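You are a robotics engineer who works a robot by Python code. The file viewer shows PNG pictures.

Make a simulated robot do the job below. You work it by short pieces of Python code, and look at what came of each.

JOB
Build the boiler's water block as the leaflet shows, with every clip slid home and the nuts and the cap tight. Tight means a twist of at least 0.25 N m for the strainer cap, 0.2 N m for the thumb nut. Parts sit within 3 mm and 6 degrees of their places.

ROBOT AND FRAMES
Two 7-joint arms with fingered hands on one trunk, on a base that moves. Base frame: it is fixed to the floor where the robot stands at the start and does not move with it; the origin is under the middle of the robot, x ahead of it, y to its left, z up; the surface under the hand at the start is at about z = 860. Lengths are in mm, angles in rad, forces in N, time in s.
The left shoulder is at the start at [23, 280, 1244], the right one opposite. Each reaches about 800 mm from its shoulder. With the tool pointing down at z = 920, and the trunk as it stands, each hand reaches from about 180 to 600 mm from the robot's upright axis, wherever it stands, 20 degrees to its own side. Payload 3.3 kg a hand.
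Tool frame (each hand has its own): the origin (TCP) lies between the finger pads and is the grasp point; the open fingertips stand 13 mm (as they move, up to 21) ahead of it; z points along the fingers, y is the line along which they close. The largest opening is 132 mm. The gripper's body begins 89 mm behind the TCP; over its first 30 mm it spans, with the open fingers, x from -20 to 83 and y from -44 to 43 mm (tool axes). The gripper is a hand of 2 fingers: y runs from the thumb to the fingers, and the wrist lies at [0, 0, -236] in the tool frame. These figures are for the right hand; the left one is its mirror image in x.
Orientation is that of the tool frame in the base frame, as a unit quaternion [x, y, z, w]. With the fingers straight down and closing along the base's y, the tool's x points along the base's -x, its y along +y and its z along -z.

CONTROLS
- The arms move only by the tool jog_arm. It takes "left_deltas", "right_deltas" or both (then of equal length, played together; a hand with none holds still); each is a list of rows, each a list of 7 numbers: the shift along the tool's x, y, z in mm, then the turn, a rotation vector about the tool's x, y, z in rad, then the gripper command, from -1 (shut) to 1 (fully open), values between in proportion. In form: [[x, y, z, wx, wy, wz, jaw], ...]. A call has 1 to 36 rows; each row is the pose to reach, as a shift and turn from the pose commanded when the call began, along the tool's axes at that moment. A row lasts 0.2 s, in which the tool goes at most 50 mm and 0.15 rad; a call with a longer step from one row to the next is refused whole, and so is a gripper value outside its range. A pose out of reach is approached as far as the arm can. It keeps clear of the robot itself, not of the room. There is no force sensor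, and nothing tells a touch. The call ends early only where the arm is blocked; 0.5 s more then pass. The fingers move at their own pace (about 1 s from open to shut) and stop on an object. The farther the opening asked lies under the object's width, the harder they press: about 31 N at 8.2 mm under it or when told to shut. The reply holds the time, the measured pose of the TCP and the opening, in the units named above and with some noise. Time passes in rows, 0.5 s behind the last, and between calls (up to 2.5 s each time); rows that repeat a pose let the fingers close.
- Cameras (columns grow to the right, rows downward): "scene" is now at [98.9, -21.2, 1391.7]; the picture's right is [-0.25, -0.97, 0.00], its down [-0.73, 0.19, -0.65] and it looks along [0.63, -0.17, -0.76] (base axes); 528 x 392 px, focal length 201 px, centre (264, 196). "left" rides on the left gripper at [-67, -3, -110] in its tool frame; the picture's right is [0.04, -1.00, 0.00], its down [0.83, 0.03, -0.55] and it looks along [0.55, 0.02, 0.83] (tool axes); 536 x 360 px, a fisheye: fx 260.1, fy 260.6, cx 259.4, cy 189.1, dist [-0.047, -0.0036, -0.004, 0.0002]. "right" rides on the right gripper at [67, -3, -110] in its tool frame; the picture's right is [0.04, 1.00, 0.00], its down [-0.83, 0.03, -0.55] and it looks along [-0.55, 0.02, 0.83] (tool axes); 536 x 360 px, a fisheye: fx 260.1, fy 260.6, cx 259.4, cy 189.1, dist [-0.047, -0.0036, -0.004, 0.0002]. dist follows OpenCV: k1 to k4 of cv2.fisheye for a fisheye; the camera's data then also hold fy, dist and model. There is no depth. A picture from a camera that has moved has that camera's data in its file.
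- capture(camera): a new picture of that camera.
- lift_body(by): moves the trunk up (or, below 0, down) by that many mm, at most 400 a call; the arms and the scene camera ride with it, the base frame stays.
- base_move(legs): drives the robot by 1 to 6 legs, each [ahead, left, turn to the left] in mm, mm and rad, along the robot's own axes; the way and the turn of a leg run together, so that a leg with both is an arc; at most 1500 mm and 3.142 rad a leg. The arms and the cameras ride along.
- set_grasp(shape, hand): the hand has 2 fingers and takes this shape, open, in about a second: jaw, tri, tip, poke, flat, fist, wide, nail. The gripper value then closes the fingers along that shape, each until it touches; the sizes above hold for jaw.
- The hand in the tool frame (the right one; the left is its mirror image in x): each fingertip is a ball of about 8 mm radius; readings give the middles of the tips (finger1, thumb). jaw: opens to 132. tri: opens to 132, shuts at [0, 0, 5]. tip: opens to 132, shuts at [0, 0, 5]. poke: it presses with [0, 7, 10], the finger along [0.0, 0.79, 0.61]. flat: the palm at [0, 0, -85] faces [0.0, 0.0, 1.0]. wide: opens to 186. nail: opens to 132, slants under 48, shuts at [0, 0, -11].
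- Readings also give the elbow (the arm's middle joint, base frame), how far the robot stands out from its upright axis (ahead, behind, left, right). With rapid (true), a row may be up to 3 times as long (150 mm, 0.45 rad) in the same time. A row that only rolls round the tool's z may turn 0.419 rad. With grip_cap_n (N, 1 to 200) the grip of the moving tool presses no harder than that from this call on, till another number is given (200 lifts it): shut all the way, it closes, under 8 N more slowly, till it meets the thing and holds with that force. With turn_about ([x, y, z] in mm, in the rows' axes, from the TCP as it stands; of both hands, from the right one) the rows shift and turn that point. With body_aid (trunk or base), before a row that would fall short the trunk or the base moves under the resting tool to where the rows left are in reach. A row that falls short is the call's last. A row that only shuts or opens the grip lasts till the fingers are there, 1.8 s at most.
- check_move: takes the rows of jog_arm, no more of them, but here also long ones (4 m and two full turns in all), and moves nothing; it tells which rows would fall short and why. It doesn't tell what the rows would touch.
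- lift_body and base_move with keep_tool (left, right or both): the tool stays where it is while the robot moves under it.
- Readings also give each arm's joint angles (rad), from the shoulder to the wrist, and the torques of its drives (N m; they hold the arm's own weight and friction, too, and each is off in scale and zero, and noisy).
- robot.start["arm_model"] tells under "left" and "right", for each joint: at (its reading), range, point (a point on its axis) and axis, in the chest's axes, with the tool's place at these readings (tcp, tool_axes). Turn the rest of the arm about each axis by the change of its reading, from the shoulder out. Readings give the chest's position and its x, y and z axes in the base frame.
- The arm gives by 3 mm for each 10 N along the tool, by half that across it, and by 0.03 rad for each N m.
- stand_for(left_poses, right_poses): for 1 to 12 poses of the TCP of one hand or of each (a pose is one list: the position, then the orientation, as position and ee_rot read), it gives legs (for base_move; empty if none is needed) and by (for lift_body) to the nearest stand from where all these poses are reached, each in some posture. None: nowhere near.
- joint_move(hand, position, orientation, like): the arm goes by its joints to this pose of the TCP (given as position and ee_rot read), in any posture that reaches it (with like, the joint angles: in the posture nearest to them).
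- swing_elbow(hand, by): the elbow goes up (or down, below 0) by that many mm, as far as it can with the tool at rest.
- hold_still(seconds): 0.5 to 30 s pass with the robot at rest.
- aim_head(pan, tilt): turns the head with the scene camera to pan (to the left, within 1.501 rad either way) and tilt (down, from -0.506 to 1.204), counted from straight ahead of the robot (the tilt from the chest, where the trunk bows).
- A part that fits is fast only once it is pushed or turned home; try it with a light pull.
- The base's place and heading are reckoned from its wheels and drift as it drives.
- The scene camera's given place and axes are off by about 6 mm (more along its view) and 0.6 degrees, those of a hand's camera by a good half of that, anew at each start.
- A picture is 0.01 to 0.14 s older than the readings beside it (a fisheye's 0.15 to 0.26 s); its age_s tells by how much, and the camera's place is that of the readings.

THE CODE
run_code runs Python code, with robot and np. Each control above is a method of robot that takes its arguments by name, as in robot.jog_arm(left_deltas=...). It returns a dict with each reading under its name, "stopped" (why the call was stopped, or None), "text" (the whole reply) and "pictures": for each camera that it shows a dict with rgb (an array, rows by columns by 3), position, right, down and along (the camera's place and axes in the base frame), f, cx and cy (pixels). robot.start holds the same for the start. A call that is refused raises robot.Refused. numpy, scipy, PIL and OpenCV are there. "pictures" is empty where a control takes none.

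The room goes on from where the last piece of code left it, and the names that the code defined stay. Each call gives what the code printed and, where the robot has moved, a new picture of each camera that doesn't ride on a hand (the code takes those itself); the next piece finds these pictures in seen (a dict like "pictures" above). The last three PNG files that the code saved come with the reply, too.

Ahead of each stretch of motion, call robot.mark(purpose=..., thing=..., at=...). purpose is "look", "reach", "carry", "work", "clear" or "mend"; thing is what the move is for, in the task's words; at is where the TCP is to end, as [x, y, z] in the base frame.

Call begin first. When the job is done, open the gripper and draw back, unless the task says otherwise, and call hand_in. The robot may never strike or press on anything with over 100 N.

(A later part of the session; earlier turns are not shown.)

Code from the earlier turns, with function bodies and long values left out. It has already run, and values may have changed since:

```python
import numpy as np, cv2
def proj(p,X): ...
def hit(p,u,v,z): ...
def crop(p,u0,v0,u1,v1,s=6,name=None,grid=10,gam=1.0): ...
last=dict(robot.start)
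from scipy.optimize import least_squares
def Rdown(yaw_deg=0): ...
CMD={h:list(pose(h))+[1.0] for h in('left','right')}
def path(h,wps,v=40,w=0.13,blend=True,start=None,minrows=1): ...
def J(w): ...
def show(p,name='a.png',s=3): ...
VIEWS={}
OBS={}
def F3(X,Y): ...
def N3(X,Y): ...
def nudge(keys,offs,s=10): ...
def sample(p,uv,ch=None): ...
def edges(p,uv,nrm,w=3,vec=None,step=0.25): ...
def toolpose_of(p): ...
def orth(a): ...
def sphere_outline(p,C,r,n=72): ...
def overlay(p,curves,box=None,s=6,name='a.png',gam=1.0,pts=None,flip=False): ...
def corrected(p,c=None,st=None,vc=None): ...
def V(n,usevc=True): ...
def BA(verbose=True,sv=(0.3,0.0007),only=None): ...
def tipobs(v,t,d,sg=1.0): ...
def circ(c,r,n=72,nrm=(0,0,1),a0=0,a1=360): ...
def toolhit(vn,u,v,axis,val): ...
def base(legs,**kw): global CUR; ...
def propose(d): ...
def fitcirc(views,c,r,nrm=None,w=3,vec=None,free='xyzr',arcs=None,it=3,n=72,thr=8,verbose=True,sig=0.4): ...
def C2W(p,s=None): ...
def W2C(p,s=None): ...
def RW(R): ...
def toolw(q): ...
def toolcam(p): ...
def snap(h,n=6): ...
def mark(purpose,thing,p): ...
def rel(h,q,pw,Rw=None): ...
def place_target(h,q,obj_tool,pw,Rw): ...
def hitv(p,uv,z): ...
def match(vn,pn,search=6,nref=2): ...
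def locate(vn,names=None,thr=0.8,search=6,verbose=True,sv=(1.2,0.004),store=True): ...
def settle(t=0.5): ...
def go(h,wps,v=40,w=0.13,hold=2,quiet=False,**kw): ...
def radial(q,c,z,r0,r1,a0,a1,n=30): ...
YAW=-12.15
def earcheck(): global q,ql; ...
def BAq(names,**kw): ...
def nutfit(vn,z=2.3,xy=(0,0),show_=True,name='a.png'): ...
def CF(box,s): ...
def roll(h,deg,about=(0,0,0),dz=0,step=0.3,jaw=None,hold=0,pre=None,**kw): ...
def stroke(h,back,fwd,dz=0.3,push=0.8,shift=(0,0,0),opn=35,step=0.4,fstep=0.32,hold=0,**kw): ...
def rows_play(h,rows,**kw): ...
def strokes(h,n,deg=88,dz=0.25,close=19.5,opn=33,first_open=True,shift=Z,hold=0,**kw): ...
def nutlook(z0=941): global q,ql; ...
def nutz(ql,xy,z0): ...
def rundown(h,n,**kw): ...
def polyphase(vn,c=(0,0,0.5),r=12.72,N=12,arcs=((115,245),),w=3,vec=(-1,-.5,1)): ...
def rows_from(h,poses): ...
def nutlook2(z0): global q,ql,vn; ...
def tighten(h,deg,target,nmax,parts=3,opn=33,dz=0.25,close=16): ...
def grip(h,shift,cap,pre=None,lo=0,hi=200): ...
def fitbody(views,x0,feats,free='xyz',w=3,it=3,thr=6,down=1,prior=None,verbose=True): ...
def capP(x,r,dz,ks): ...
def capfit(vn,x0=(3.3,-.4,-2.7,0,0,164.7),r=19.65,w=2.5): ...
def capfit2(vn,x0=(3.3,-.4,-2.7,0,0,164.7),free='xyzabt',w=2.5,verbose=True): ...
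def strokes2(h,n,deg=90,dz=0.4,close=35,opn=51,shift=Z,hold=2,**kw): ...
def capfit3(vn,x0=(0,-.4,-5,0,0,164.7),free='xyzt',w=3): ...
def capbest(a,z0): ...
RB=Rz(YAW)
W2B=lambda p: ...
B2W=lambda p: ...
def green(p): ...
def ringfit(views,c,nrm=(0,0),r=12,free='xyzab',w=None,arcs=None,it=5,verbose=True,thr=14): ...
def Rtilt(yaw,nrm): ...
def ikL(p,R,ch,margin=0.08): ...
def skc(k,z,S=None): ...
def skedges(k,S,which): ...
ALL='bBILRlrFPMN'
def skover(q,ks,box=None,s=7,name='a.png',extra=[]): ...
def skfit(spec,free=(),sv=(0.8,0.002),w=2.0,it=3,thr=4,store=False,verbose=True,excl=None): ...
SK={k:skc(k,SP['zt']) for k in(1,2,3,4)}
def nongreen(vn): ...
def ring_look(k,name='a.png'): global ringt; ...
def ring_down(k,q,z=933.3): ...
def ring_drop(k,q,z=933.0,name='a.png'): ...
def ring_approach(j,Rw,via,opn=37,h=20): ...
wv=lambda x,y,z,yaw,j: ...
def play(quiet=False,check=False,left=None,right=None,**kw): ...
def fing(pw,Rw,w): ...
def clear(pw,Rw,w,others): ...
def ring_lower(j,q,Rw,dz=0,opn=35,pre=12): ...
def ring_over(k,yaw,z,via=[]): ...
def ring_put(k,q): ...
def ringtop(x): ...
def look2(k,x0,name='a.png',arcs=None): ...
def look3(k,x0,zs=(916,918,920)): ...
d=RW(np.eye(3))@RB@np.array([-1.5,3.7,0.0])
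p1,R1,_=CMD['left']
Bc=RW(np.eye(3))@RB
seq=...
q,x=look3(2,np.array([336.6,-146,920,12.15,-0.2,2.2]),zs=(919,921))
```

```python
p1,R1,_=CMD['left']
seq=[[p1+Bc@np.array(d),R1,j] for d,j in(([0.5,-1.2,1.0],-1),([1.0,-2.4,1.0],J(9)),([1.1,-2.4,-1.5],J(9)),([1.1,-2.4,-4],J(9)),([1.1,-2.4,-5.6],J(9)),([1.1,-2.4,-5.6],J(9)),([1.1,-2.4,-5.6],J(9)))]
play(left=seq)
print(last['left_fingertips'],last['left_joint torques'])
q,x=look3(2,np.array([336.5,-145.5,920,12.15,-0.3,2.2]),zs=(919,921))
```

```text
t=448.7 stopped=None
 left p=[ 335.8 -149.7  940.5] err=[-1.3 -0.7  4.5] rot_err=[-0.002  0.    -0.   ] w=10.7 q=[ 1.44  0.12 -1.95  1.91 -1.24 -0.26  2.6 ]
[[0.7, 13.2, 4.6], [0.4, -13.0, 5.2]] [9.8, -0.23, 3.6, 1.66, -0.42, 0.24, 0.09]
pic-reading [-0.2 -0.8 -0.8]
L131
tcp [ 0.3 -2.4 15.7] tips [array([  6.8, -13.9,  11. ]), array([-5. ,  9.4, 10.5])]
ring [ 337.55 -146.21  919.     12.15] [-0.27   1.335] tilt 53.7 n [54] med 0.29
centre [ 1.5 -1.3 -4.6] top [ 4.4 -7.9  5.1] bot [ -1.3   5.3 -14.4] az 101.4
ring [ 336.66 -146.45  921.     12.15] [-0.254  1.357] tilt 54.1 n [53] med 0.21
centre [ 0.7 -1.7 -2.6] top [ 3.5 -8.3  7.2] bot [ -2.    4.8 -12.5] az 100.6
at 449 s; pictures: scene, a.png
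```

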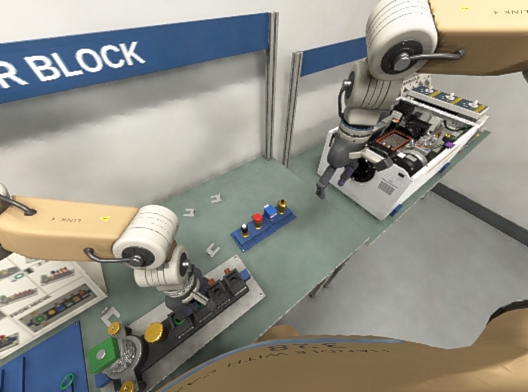

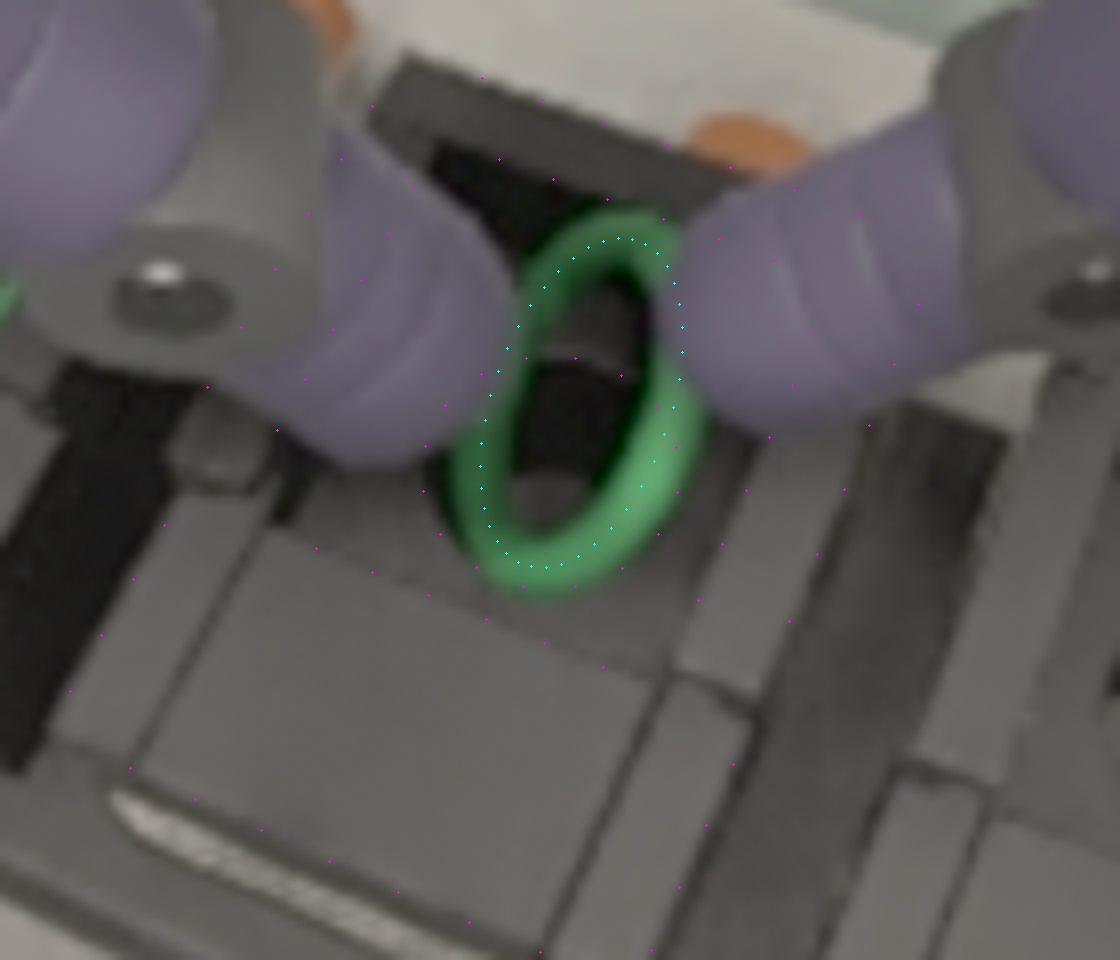

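```python
p1,R1,j1=CMD['left']
seq=[[p1+Bc@np.array(d),R1,j1] for d in([0,0.5,2.0],[-0.5,2.6,3.3],[-1,5,4.2],[-1.3,7.5,4.7],[-1.3,7.5,4.7],[-1.3,7.3,6.5],[-0.3,4.5,6.8],[0.5,1.5,6.5],[0.5,1.5,6.5],[0.5,1.5,6.5])]
play(left=seq)
print(last['left_fingertips'],last['left_joint torques'])
q,x=look3(2,np.array([336,-144.5,920,12.15,-0.5,3.5]),zs=(919,921))
```

```text
t=451.2 stopped=None
 left p=[ 338.6 -147.7  944.2] err=[ 0.7 -0.   1.7] rot_err=[ 0.004  0.003 -0.   ] w=8.4 q=[ 1.45  0.13 -1.94  1.92 -1.25 -0.25  2.62]
[[0.2, 10.8, 5.0], [0.4, -13.0, 5.2]] [11.76, -1.33, 5.54, 1.68, -0.14, -0.02, 0.09]
pic-reading [-0.9  0.1  0.1]
L132
tcp [ 1.2  0.7 19.9] tips [array([ 6.2, -8.8, 14.8]), array([-4.2, 12.6, 14.7])]
ring [ 337.66 -145.06  919.     12.15] [-0.389  1.856] tilt 62.2 n [51] med 0.07
centre [ 1.4 -0.2 -4.6] top [ 3.7 -5.4  6.1] bot [ -0.9   5.  -15.4] az 101.8
ring [ 336.87 -145.26  921.     12.15] [-0.374  1.874] tilt 62.4 n [51] med 0.11
centre [ 0.7 -0.5 -2.6] top [ 2.9 -5.7  8.1] bot [ -1.6   4.6 -13.4] az 101.3
at 451 s; pictures: scene, a.png
```

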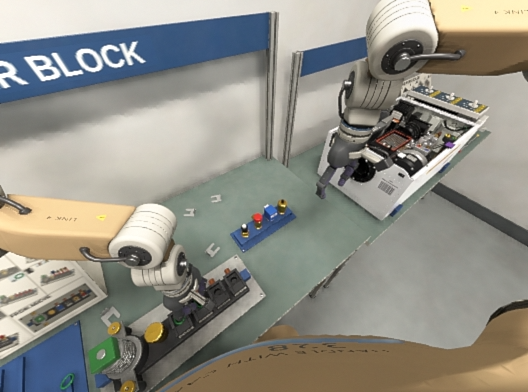

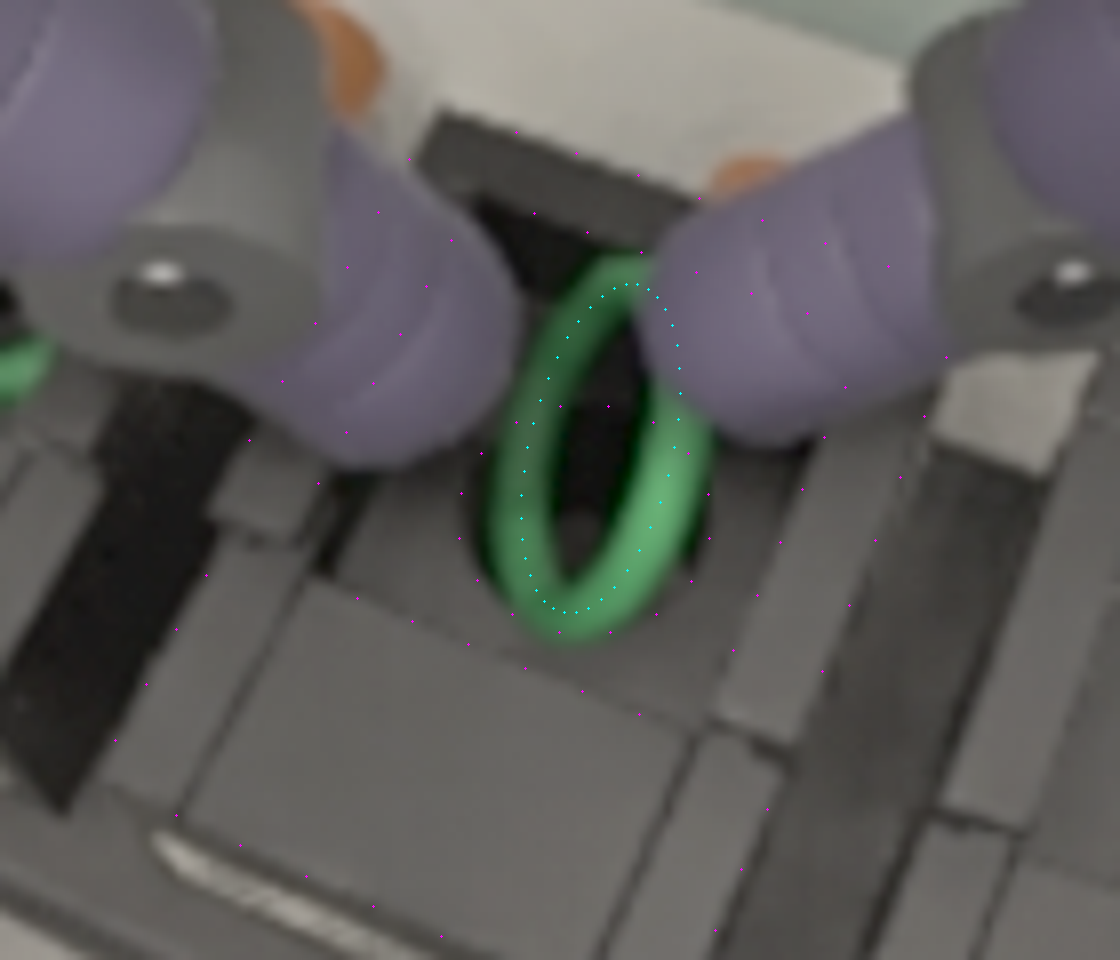

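```python
p1,R1,j1=CMD['left']
e=np.array([2.4,-3.7,14.2])-np.array([1.2,0.7,19.9])
seq=[[p1+Bc@np.array(d),R1,j] for d,j in(([0,0,3.5],j1),([0,0,4.5],j1),([e[0],e[1],4.5],J(13)),([e[0],e[1],3],J(13)),([e[0],e[1],-1],J(13)),([e[0],e[1],e[2]+1],J(13)),([e[0],e[1],e[2]],J(13)),([e[0],e[1],e[2]],J(13)),([e[0],e[1],e[2]],J(13)))]
play(left=seq)
print(last['left_fingertips'],last['left_joint torques'])
q,x=look3(2,x,zs=(919,921))
```

```text
t=453.6 stopped=None
 left p=[ 337.7 -151.8  939.8] err=[-0.4  0.4  3. ] rot_err=[-0.002  0.002  0.002] w=12.4 q=[ 1.44  0.12 -1.95  1.89 -1.24 -0.25  2.6 ]
[[-0.1, 14.3, 4.1], [0.5, -14.4, 5.2]] [10.92, -0.95, 5.15, 1.93, -0.04, 0.13, 0.05]
pic-reading [ 0.2 -1.3 -1.4]
L133
tcp [ 2.9 -4.5 14.8] tips [array([  9. , -17.4,  10.7]), array([-2.8,  8.8,  9.6])]
ring [ 338.43 -146.53  919.     12.15] [-0.432  1.546] tilt 58.1 n [54] med 0.17
centre [ 2.5 -1.4 -4.6] top [ 5.5 -7.1  5.7] bot [ -0.5   4.2 -15. ] az 105.6
ring [ 337.41 -146.76  921.     12.15] [-0.428  1.592] tilt 58.8 n [54] med 0.14
centre [ 1.5 -1.9 -2.6] top [ 4.4 -7.5  7.7] bot [ -1.4   3.7 -13. ] az 105.1
at 454 s; pictures: scene, a.png
```

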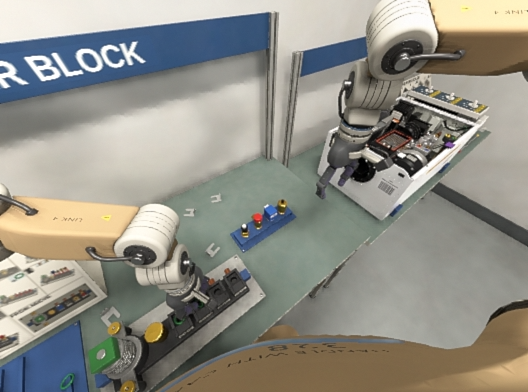

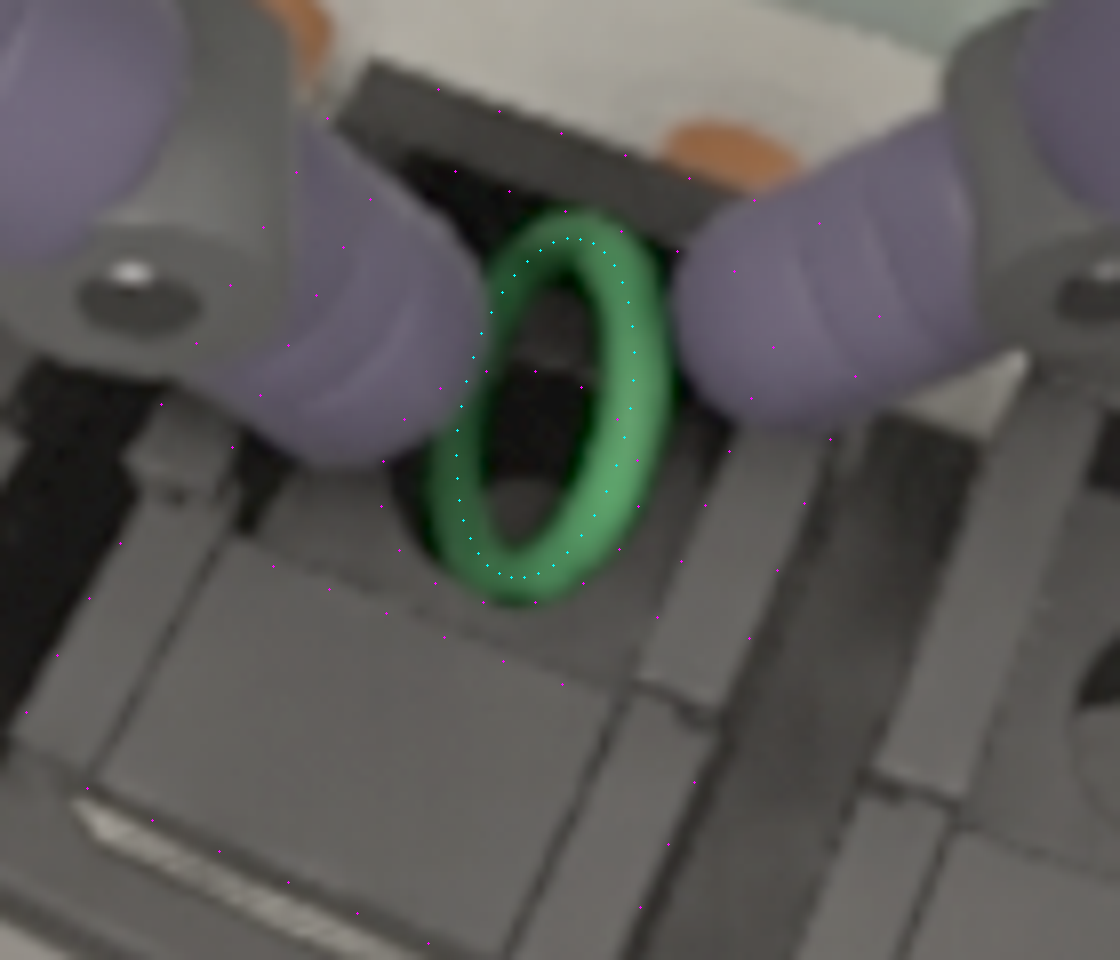

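```python
p1,R1,j1=CMD['left']
seq=[[p1+Bc@np.array(d),R1,j] for d,j in(([0,0.5,-1.0],j1),([-0.3,1.8,-1.3],j1),([-0.6,3.0,-1.5],j1),([-0.6,3.0,-1.5],j1),([-0.6,3.0,-1.5],-1),([-0.6,3.0,-1.5],-1))]
play(left=seq,grip_cap_n=3)
print(last['left_fingertips'],last['left_joint torques'])
q,x=look3(2,np.array([336.5,-144.5,920,12.15,-0.6,3.0]),zs=(919,921))
```

```text
t=455.7 stopped=None
 left p=[ 337.4 -147.5  937.3] err=[-0.8  1.7  2. ] rot_err=[-0.002  0.    -0.   ] w=5.2 q=[ 1.43  0.13 -1.95  1.9  -1.24 -0.26  2.59]
[[0.9, 10.3, 3.5], [0.1, -7.6, 4.1]] [11.29, -1.34, 5.71, 1.78, -0.02, -0.02, 0.05]
pic-reading [ 0.7 -3.1 -1.5]
L134
tcp [ 1.8 -1.1 12.2] tips [array([ 7.1, -9.9,  8.6]), array([-1.5,  5.8,  8.1])]
ring [ 341.14 -147.86  919.     12.15] [-13.647  97.684] tilt 89.4 n [50] med 0.54
centre [ 5.4 -2.2 -4.6] top [ 5.4 -2.3  7.5] bot [  5.4  -2.1 -16.8] az 98.0
ring [ 344.77 -147.7   921.     12.15] [-251568.822 1555715.308] tilt 90.0 n [60] med 1.06
centre [ 8.9 -1.3 -2.6] top [ 8.9 -1.3  9.5] bot [  8.9  -1.3 -14.8] az 99.2
at 456 s; pictures: scene, a.png
```

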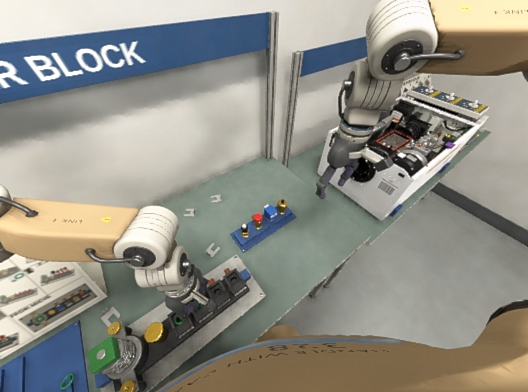

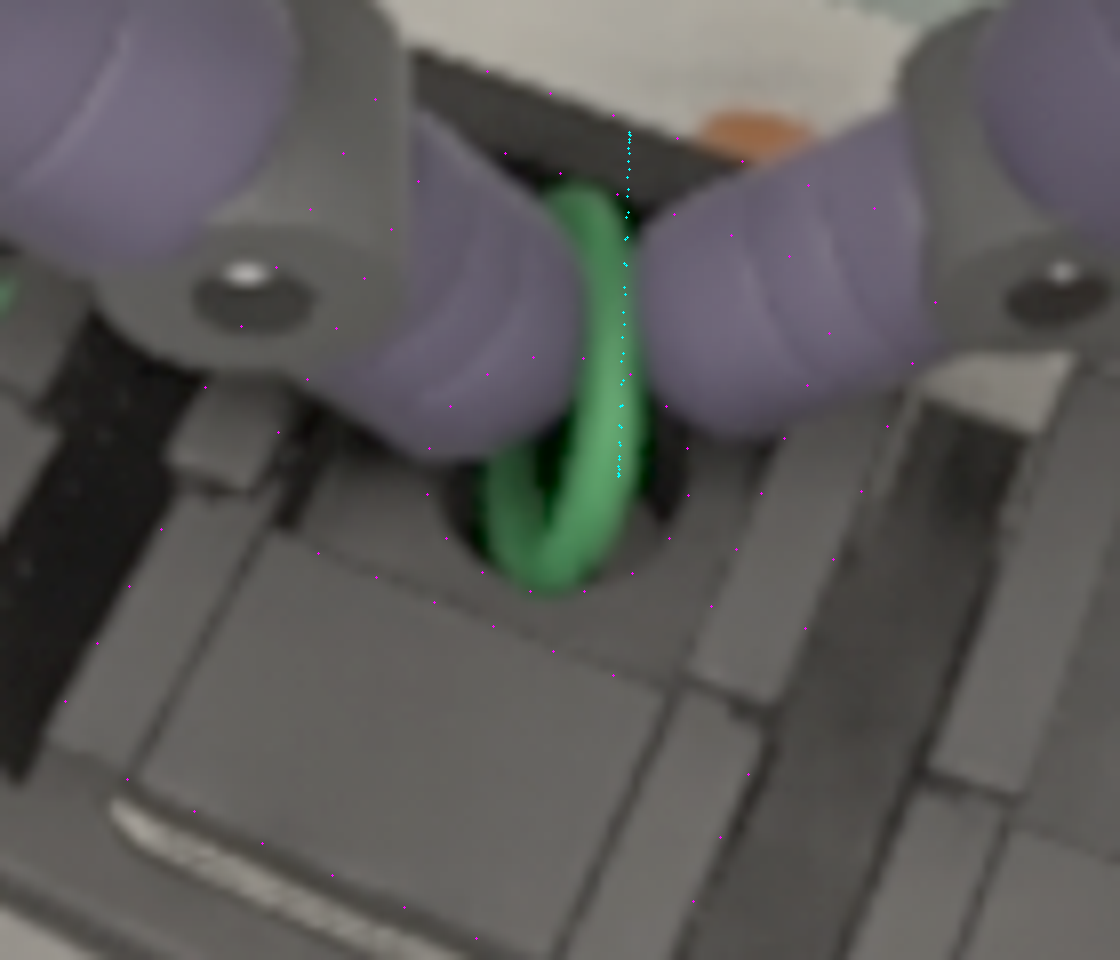

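```python
p1,R1,j1=CMD['left']
play(left=[[p1+[0,0,z],R1,-1] for z in(2,4,6,8,8,8)])
print(last['left_fingertips'])
def ringblob(q,c,tilt,az,box,zprior=None,r=12.15):
    G=green(q);v,u=np.nonzero(G>0.45*G[box[1]:box[3],box[0]:box[2]].max());m=(u>=box[0])&(u<box[2])&(v>=box[1])&(v<box[3]);U=np.c_[u[m],v[m]].astype(float)
    nrm=lambda y:np.array([np.sin(np.radians(y[3]))*np.cos(np.radians(y[4])),np.sin(np.radians(y[3]))*np.sin(np.radians(y[4])),np.cos(np.radians(y[3]))])
    def topof(y):
        n=nrm(y);u=np.array([0,0,1.])-n*n[2];u/=np.linalg.norm(u);return y[:3]+u*r,y[:3]-u*r
    def F(y):
        C=proj(q,circ(y[:3],r,240,nrm(y)));d=np.linalg.norm(U[:,None]-C,axis=2).min(1)
        return np.r_[d,(topof(y)[0]-zprior)*3 if zprior is not None else []]
    s=least_squares(F,np.r_[c,tilt,az],x_scale=[1,1,1,4,4]);y=s.x
    return y,topof(y),proj(q,circ(y[:3],r,50,nrm(y)))
def look4(k,tilt,az):
    a=snap('left');q=locate(a,verbose=False)
    skfit({a:[(j,ALL) for j in(k-1,k,k+1) if 1<=j<=4]},sv=(1.5,0.003),w=3,it=4,store=True,excl=nongreen(a),verbose=False);q=V(a)
    tp,tR=toolw(q);pin=tp+tR@np.mean(last['left_fingertips'],0);B=lambda p:((p-SK[k])@RB).round(1)
    n=np.array([np.cos(np.radians(az)),np.sin(np.radians(az)),0])
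    c=pin+12.15*(n*np.cos(np.radians(tilt))-np.array([0,0,np.sin(np.radians(tilt))]))
    y,(top,bot),cv=ringblob(q,c,tilt,az,(225,115,290,200),pin)
    print('pinch',B(pin),'top',B(top),'bot',B(bot),'tilt %.1f az %.1f'%(y[3],y[4]))
    skover(q,[k],box=(190,90,330,210),s=8,extra=[cv]);return q,y,top,bot
q,y,top,bot=look4(2,72,104)
```

```text
t=457.0 stopped=None
 left p=[ 337.7 -150.1  944.4] err=[-0.5 -0.9  1.1] rot_err=[-0.002  0.    -0.   ] w=4.7 q=[ 1.46  0.12 -1.96  1.92 -1.23 -0.24  2.61]
[[0.9, 10.3, 3.5], [0.1, -7.6, 4.1]]
pic-reading [ 1.4  1.1 -0.5]
L135
pinch [ 3.5 -2.5 16.7] top [ 2.8 -3.7 16.8] bot [ 2.  -1.9 -7.4] tilt 85.1 az 103.6
at 457 s; pictures: scene, a.png
```

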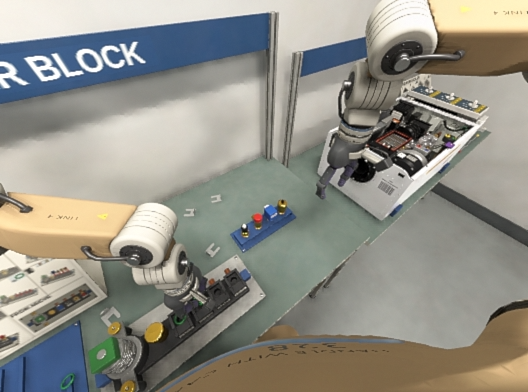

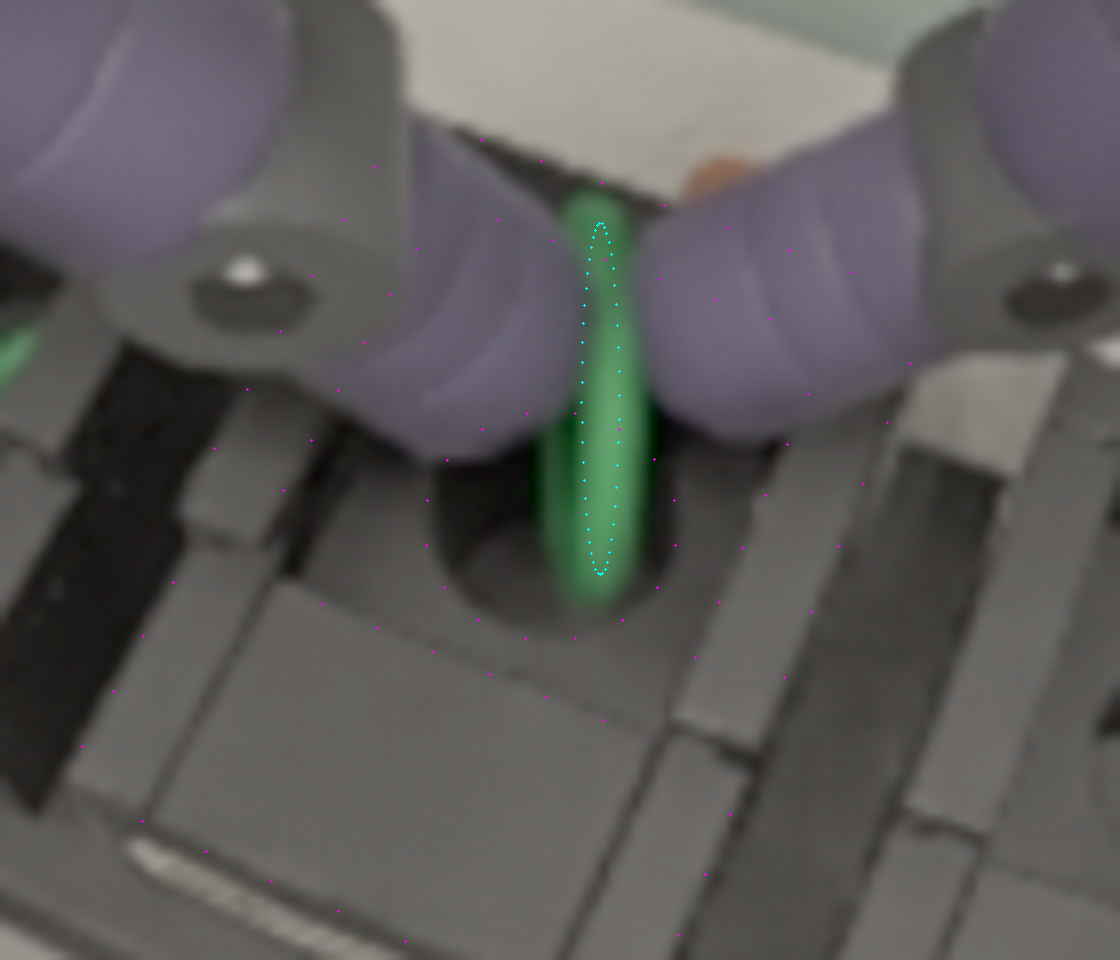

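```python
tp,tR=toolw(q);topt=tR.T@(top-tp);Rw=Rdown(YAW+180)
p,R=place_target('left',q,topt,SK[2]+RB@np.array([0,9.3,15.3]),Rw)
go('left',[(p,R,-1)],v=4,w=0.11,hold=2)
q,y,top,bot=look4(2,80,78)
```

```text
t=458.9 stopped=None
 left p=[ 341.  -136.4  943.7] err=[ 1.9 -0.3  1.9] rot_err=[ 0.    -0.003  0.002] w=4.7 q=[ 1.48  0.15 -2.    1.97 -1.19 -0.26  2.18]
pic-reading [-2.4 -0.3 -1.2]
L136
pinch [ 0.4 10.2 15.1] top [-0.4  9.3 15.3] bot [-0.4 11.1 -9. ] tilt 85.9 az 78.0
at 459 s; pictures: scene, a.png
```

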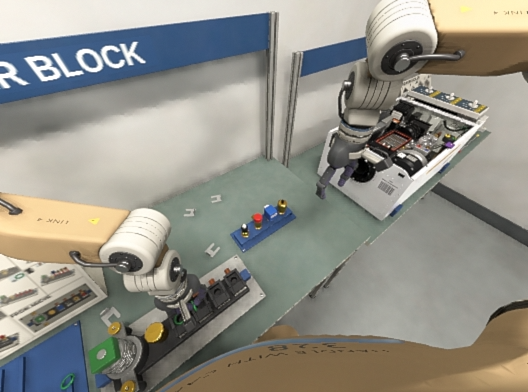

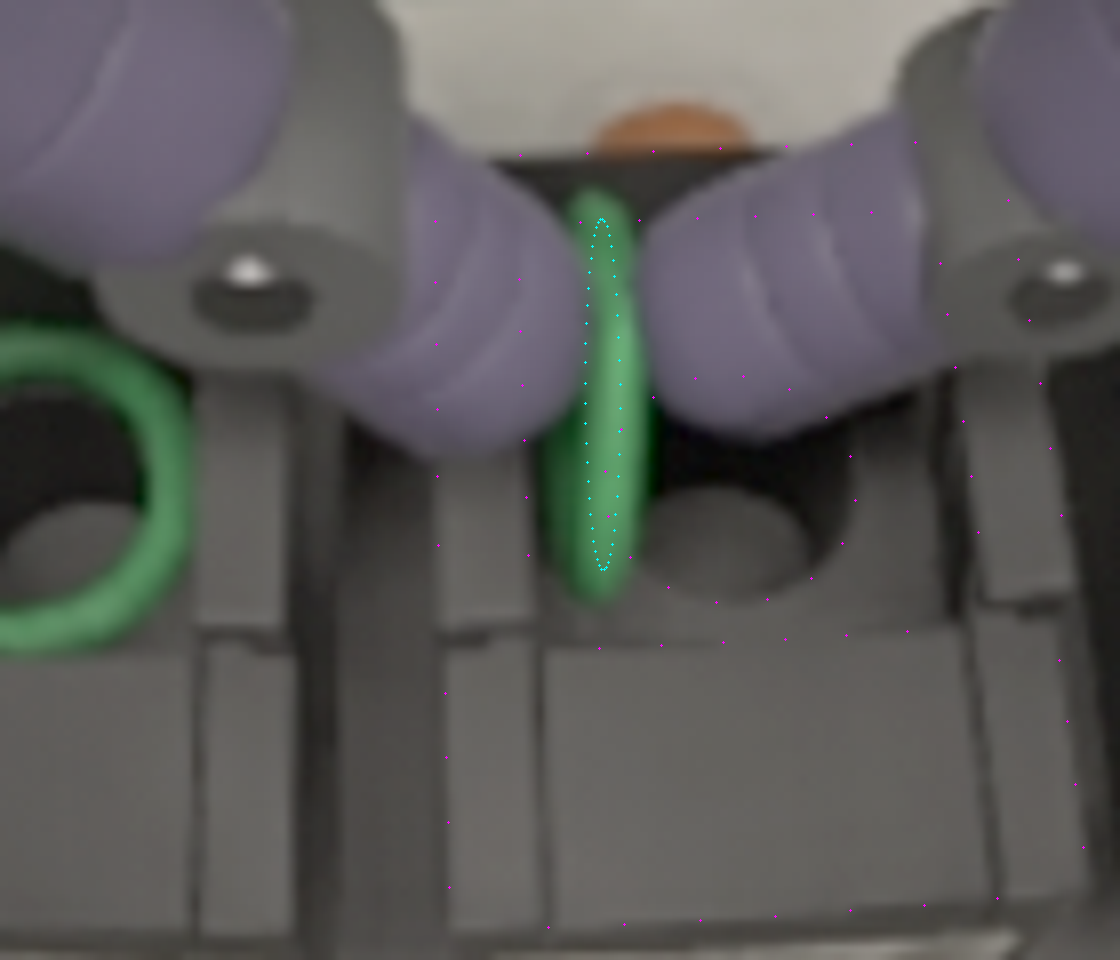

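```python
p1,R1,j1=CMD['left']
seq=[[p1+Bc@np.array([0.3,a,b]),R1,-1] for a,b in((0.8,-1.2),(1.0,-2.6),(1.0,-3.6),(-1.5,-4.0),(-4.3,-4.9),(-6.5,-5.8),(-8.3,-6.6),(-8.3,-6.6),(-8.3,-6.6))]
play(left=seq)
q,y,top,bot=look4(2,60,78)
```

```text
t=461.2 stopped=None
 left p=[ 337.7 -142.6  938. ] err=[0.1 1.6 2.8] rot_err=[ 0.001 -0.001  0.002] w=0.2 q=[ 1.46  0.13 -2.    1.93 -1.18 -0.26  2.17]
pic-reading [-1.9 -1.5 -2.4]
L137
pinch [-1.1  2.7  7.2] top [2.  2.3 9.9] bot [  1.9  -1.  -14.2] tilt 97.8 az 75.7
at 461 s; pictures: scene, a.png
```

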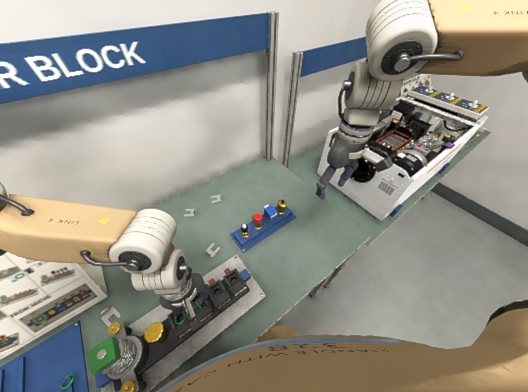

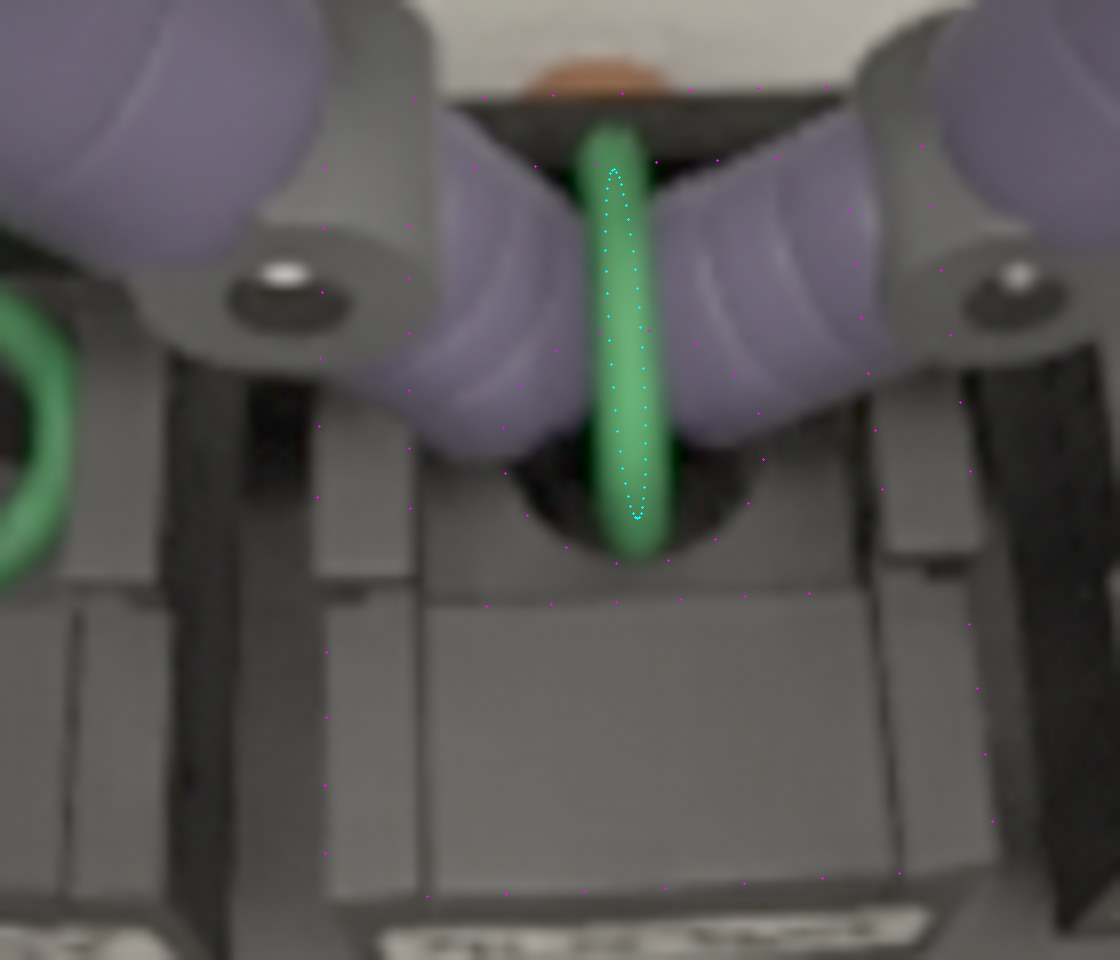

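```python
for v,k,rt in(('L110',1,(-0.14,-0.92,4.72)),('L111',1,(-0.14,-0.92,4.72)),('L117',2,(-0.05,0.95,4.0)),('L118',2,(-0.05,0.95,4.0)),('L120',2,(-0.05,0.95,4.0))):
    tp,tR=toolw(V(v));print(v,((tp+tR@rt-SK[k])@RB).round(2),'tcp',((tp-SK[k])@RB).round(2))
# finger shape from the left camera: joints at several openings
for v in('L117','L118'):
    crop(VIEWS[v],190,120,330,200,s=8,grid=0).rotate(180).save('a.png' if v=='L117' else 'b.png')
```

```text
L110 [ 0.76  0.38 10.41] tcp [ 0.23 -0.4  15.13]
L111 [0.74 0.06 8.21] tcp [ 0.18 -0.64 12.94]
L117 [-1.23 -0.23 11.48] tcp [-0.8   0.64 15.47]
L118 [ 0.92 -0.42 10.74] tcp [ 1.35  0.43 14.74]
L120 [ 0.86 -0.49 10.49] tcp [ 1.29  0.37 14.49]
at 461 s; pictures: a.png, b.png
```

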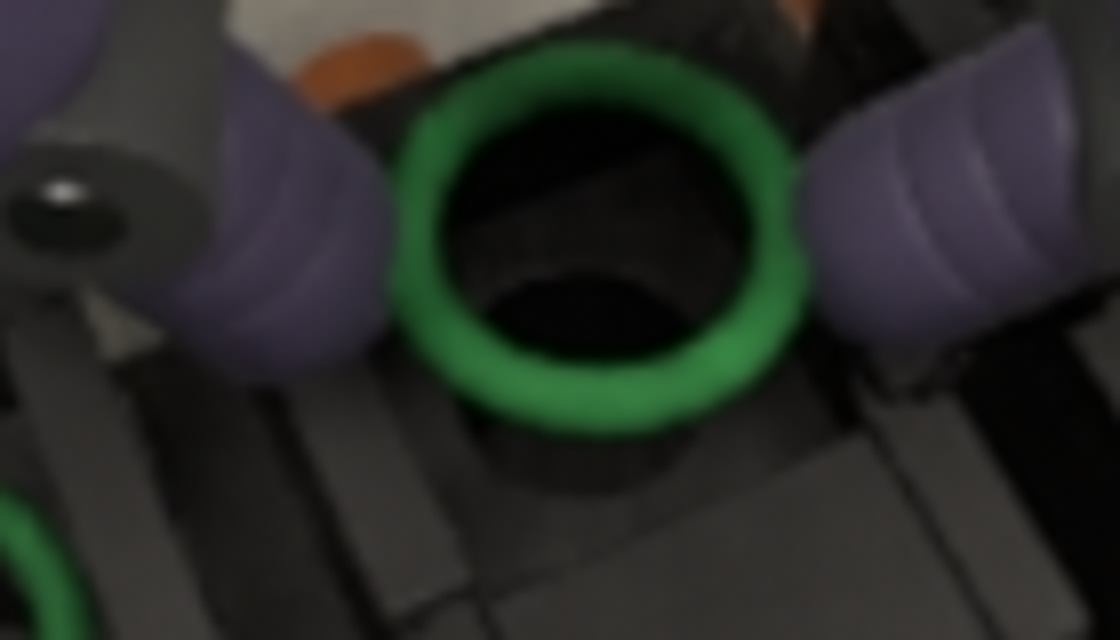

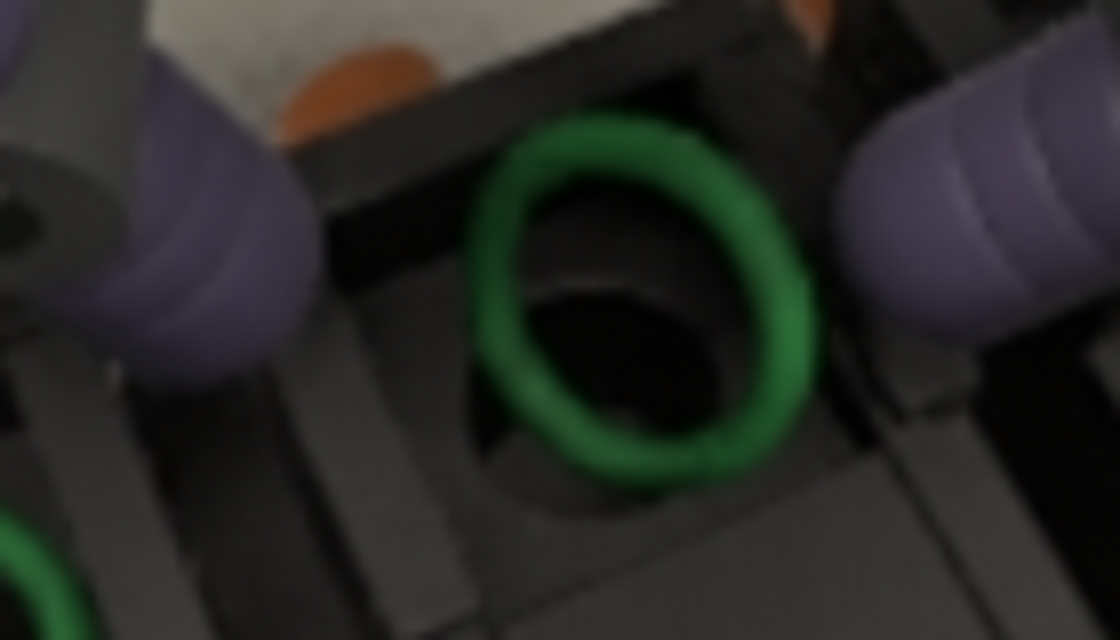

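```python
RR=12.25
p1,R1,_=CMD['left']
ribc=np.array([459.8,257.3,873.0]);ex=RB[:,0]
Rw=Rdown(YAW+90)
foot=ribc-ex*13.3
mark('mend','green O-ring',W2C(foot+[0,0,20]))
play(left=path('left',[(p1+[0,0,28],R1,-1)],v=12),grip_cap_n=6,quiet=True)
a=snap('left');crop(VIEWS[a],190,90,330,210,s=6,grid=0).rotate(180).save('b.png')
G=green(VIEWS[a]);n=(G[125:195,245:275]>25).sum();print(n,last['left_width']);assert n>120
wps=[wv(420,-65,985,150,-1),wv(475,60,985,125,-1),wv(465,200,955,92,-1),(W2C(foot+[0,0,50]),RW(Rw),-1),(W2C(foot+[0,0,32]),RW(Rw),-1)]
play(left=path('left',wps),check=True)
go('left',wps,hold=3)
a=snap('left');q=locate(a);show(q,'a.png');print(toolw(q)[0])
```

```text
pic-reading [ 1. -0. -2.]
L138
328 0.2
every row is in reach
left fingertips at the last pose, as now bent (base frame): [[444.0, 260.0, 901.0], [452.0, 258.0, 902.0]]
t=467.1 stopped=None
 left p=[449.7 257.5 908.1] err=[ 0.5 -0.6  3.1] rot_err=[ 0.     0.    -0.001] w=0.2 q=[ 1.38  1.7  -2.22  2.04 -0.78 -0.32 -1.  ]
pic-reading [-0.4 -0.3 -2.1]
L139
too few {'scrFL': array([311.593, 294.481])}
[447.054 259.335 907.033]
at 467 s; pictures: scene, b.png, a.png
```

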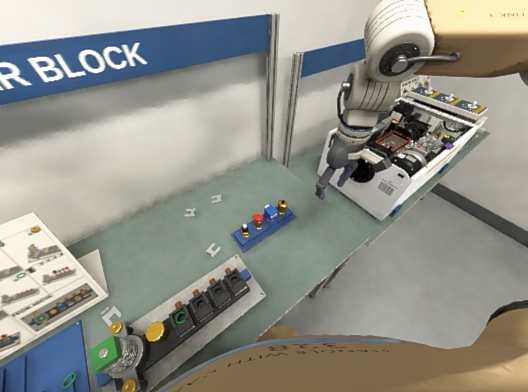

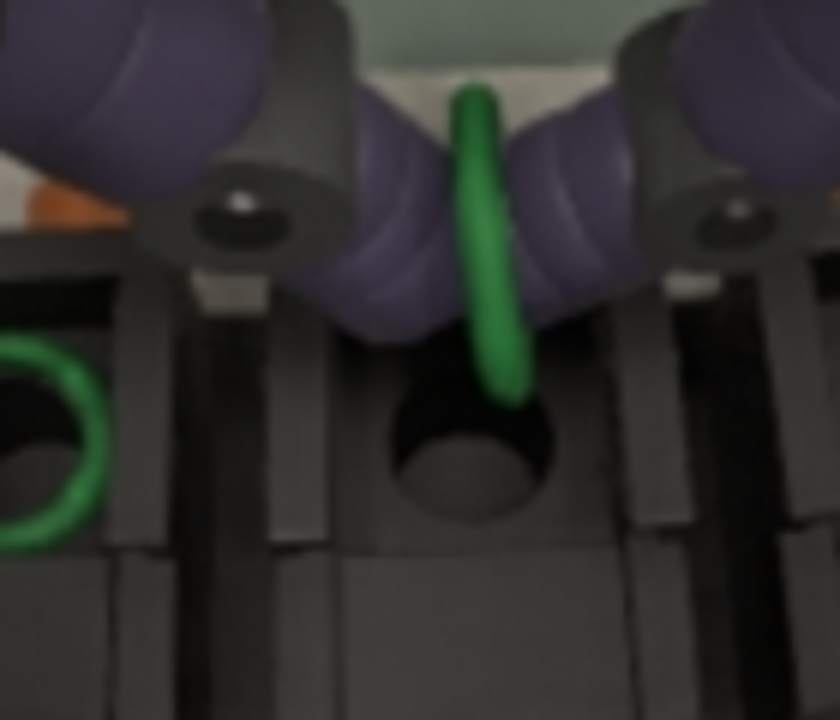

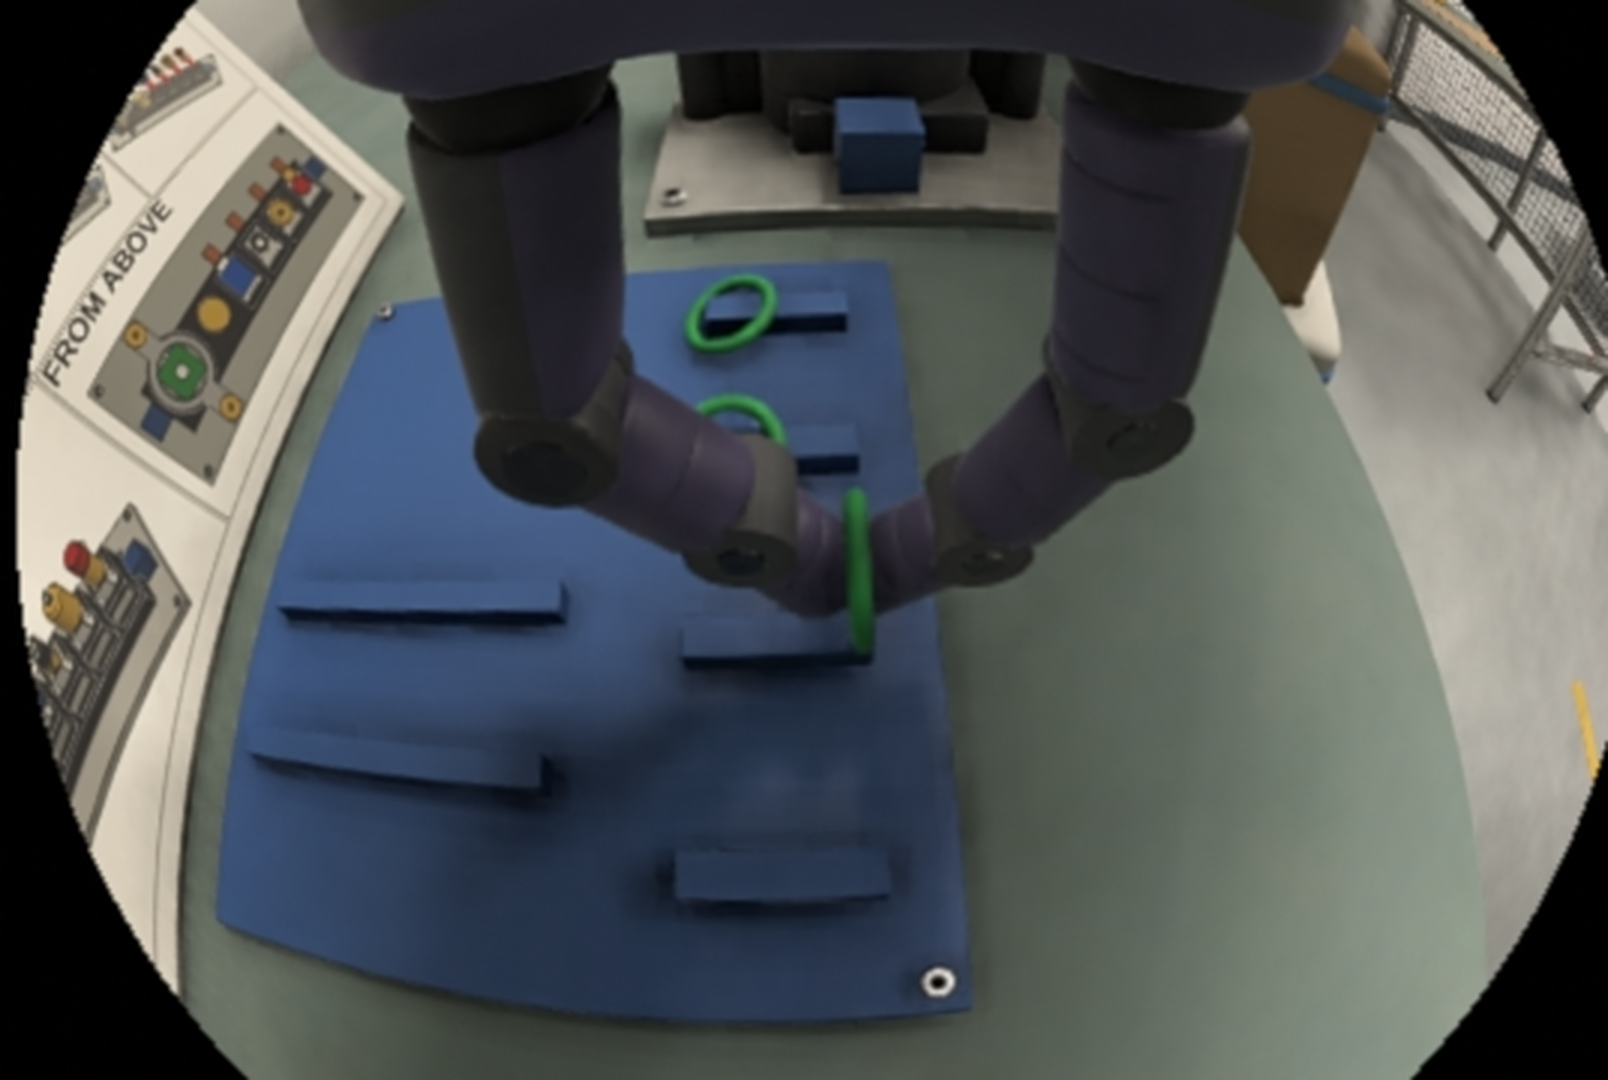

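```python
for n,c in dict(trayNL=(938,982),trayFR=(385,313),scrFL=(673,195)).items(): OBS[('L139',n)]=F3(*c)
q=locate('L139',names=['trayNL','trayFR','scrFL']);tp,tR=toolw(q);print(tp)
y,(top,bot),cv=ringblob(q,tp+tR@np.array([0,3.3,9]),90,168,(240,138,258,200),tp+tR@np.array([0,3.0,-3.3]),r=RR)
print(y,'centre in tool',tR.T@(y[:3]-tp),'foot - rib centre',((bot-ribc)@RB).round(1))
ribo=np.array([ribc+RB@[a,b,0] for a in np.linspace(-20,20,11) for b in(-4.8,4.8)])
overlay(q,[cv,proj(q,ribo)],box=(220,110,330,210),s=10,name='a.png',flip=True,gam=0.55);
```

```text
L139 corr [0.6 2.7 0.1] [ 2.6 -1.7 -0.7] scrFL:0.4 trayFR:0.3 trayNL:0.1
[447.812 262.338 906.902]
[443.658 261.844 899.306  90.826 168.849] centre in tool [1.378 3.963 7.589] foot - rib centre [-16.6   1.   14.1]
at 467 s; pictures: a.png
```

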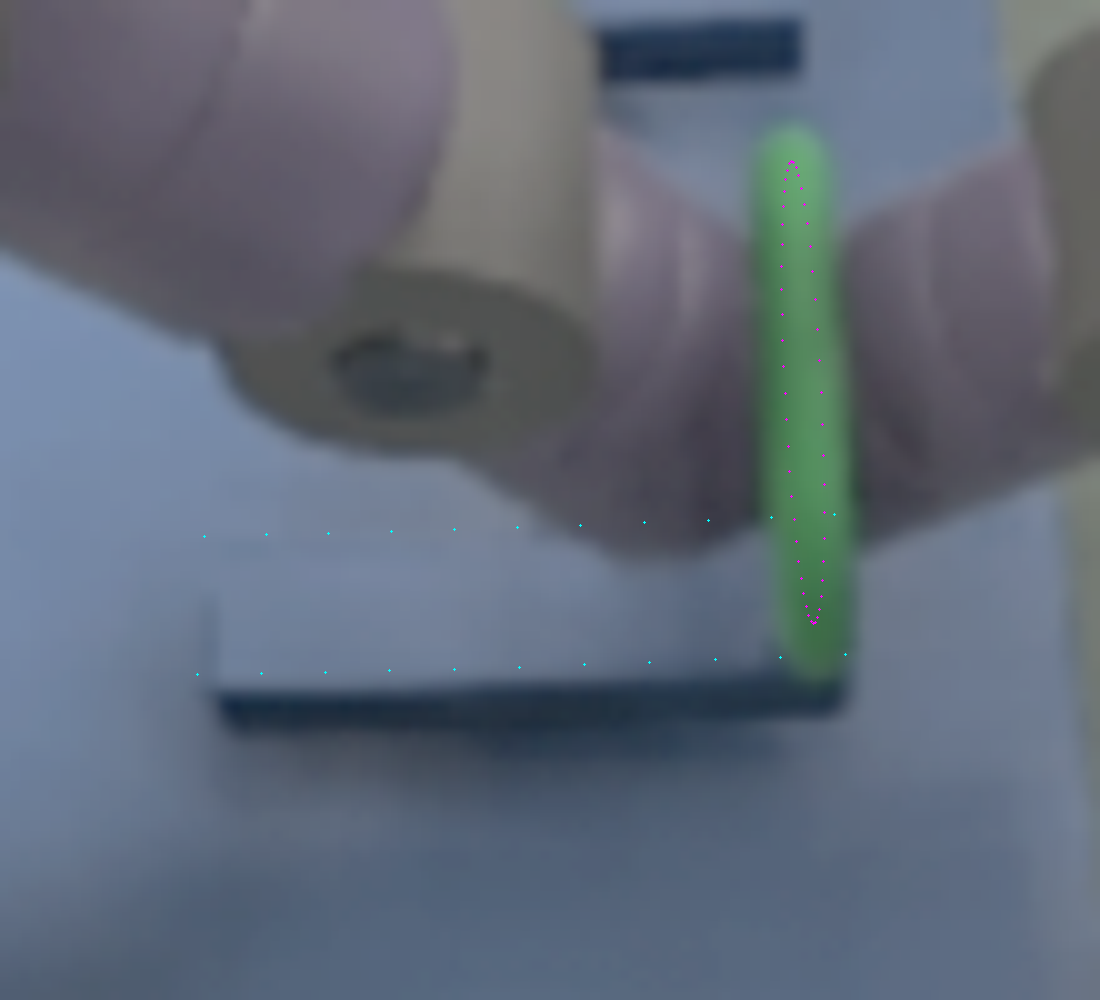

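```python
p1,R1,_=CMD['left']
seq=[[p1+Bc@np.array([a,-0.8,b]),R1,-1] for a,b in((2,-4),(2.8,-9),(2.8,-12),(2.8,-13.3),(2.8,-13.3),(6,-13.7),(10,-14.8),(14,-16.6),(17,-18.5),(17,-18.5),(17,-18.5))]
play(left=seq)
a=snap('left');crop(VIEWS[a],190,90,330,210,s=7,grid=0,gam=0.7).rotate(180).save('b.png')
```

```text
t=469.4 stopped=None
 left p=[465.  253.4 887.8] err=[-0.7 -0.3  1.3] rot_err=[ 0.     0.003 -0.001] w=0.2 q=[ 1.35  1.6  -2.25  1.93 -0.7  -0.28 -0.98]
pic-reading [ 0.6 -0.8 -1.5]
L140
at 469 s; pictures: scene, b.png
```

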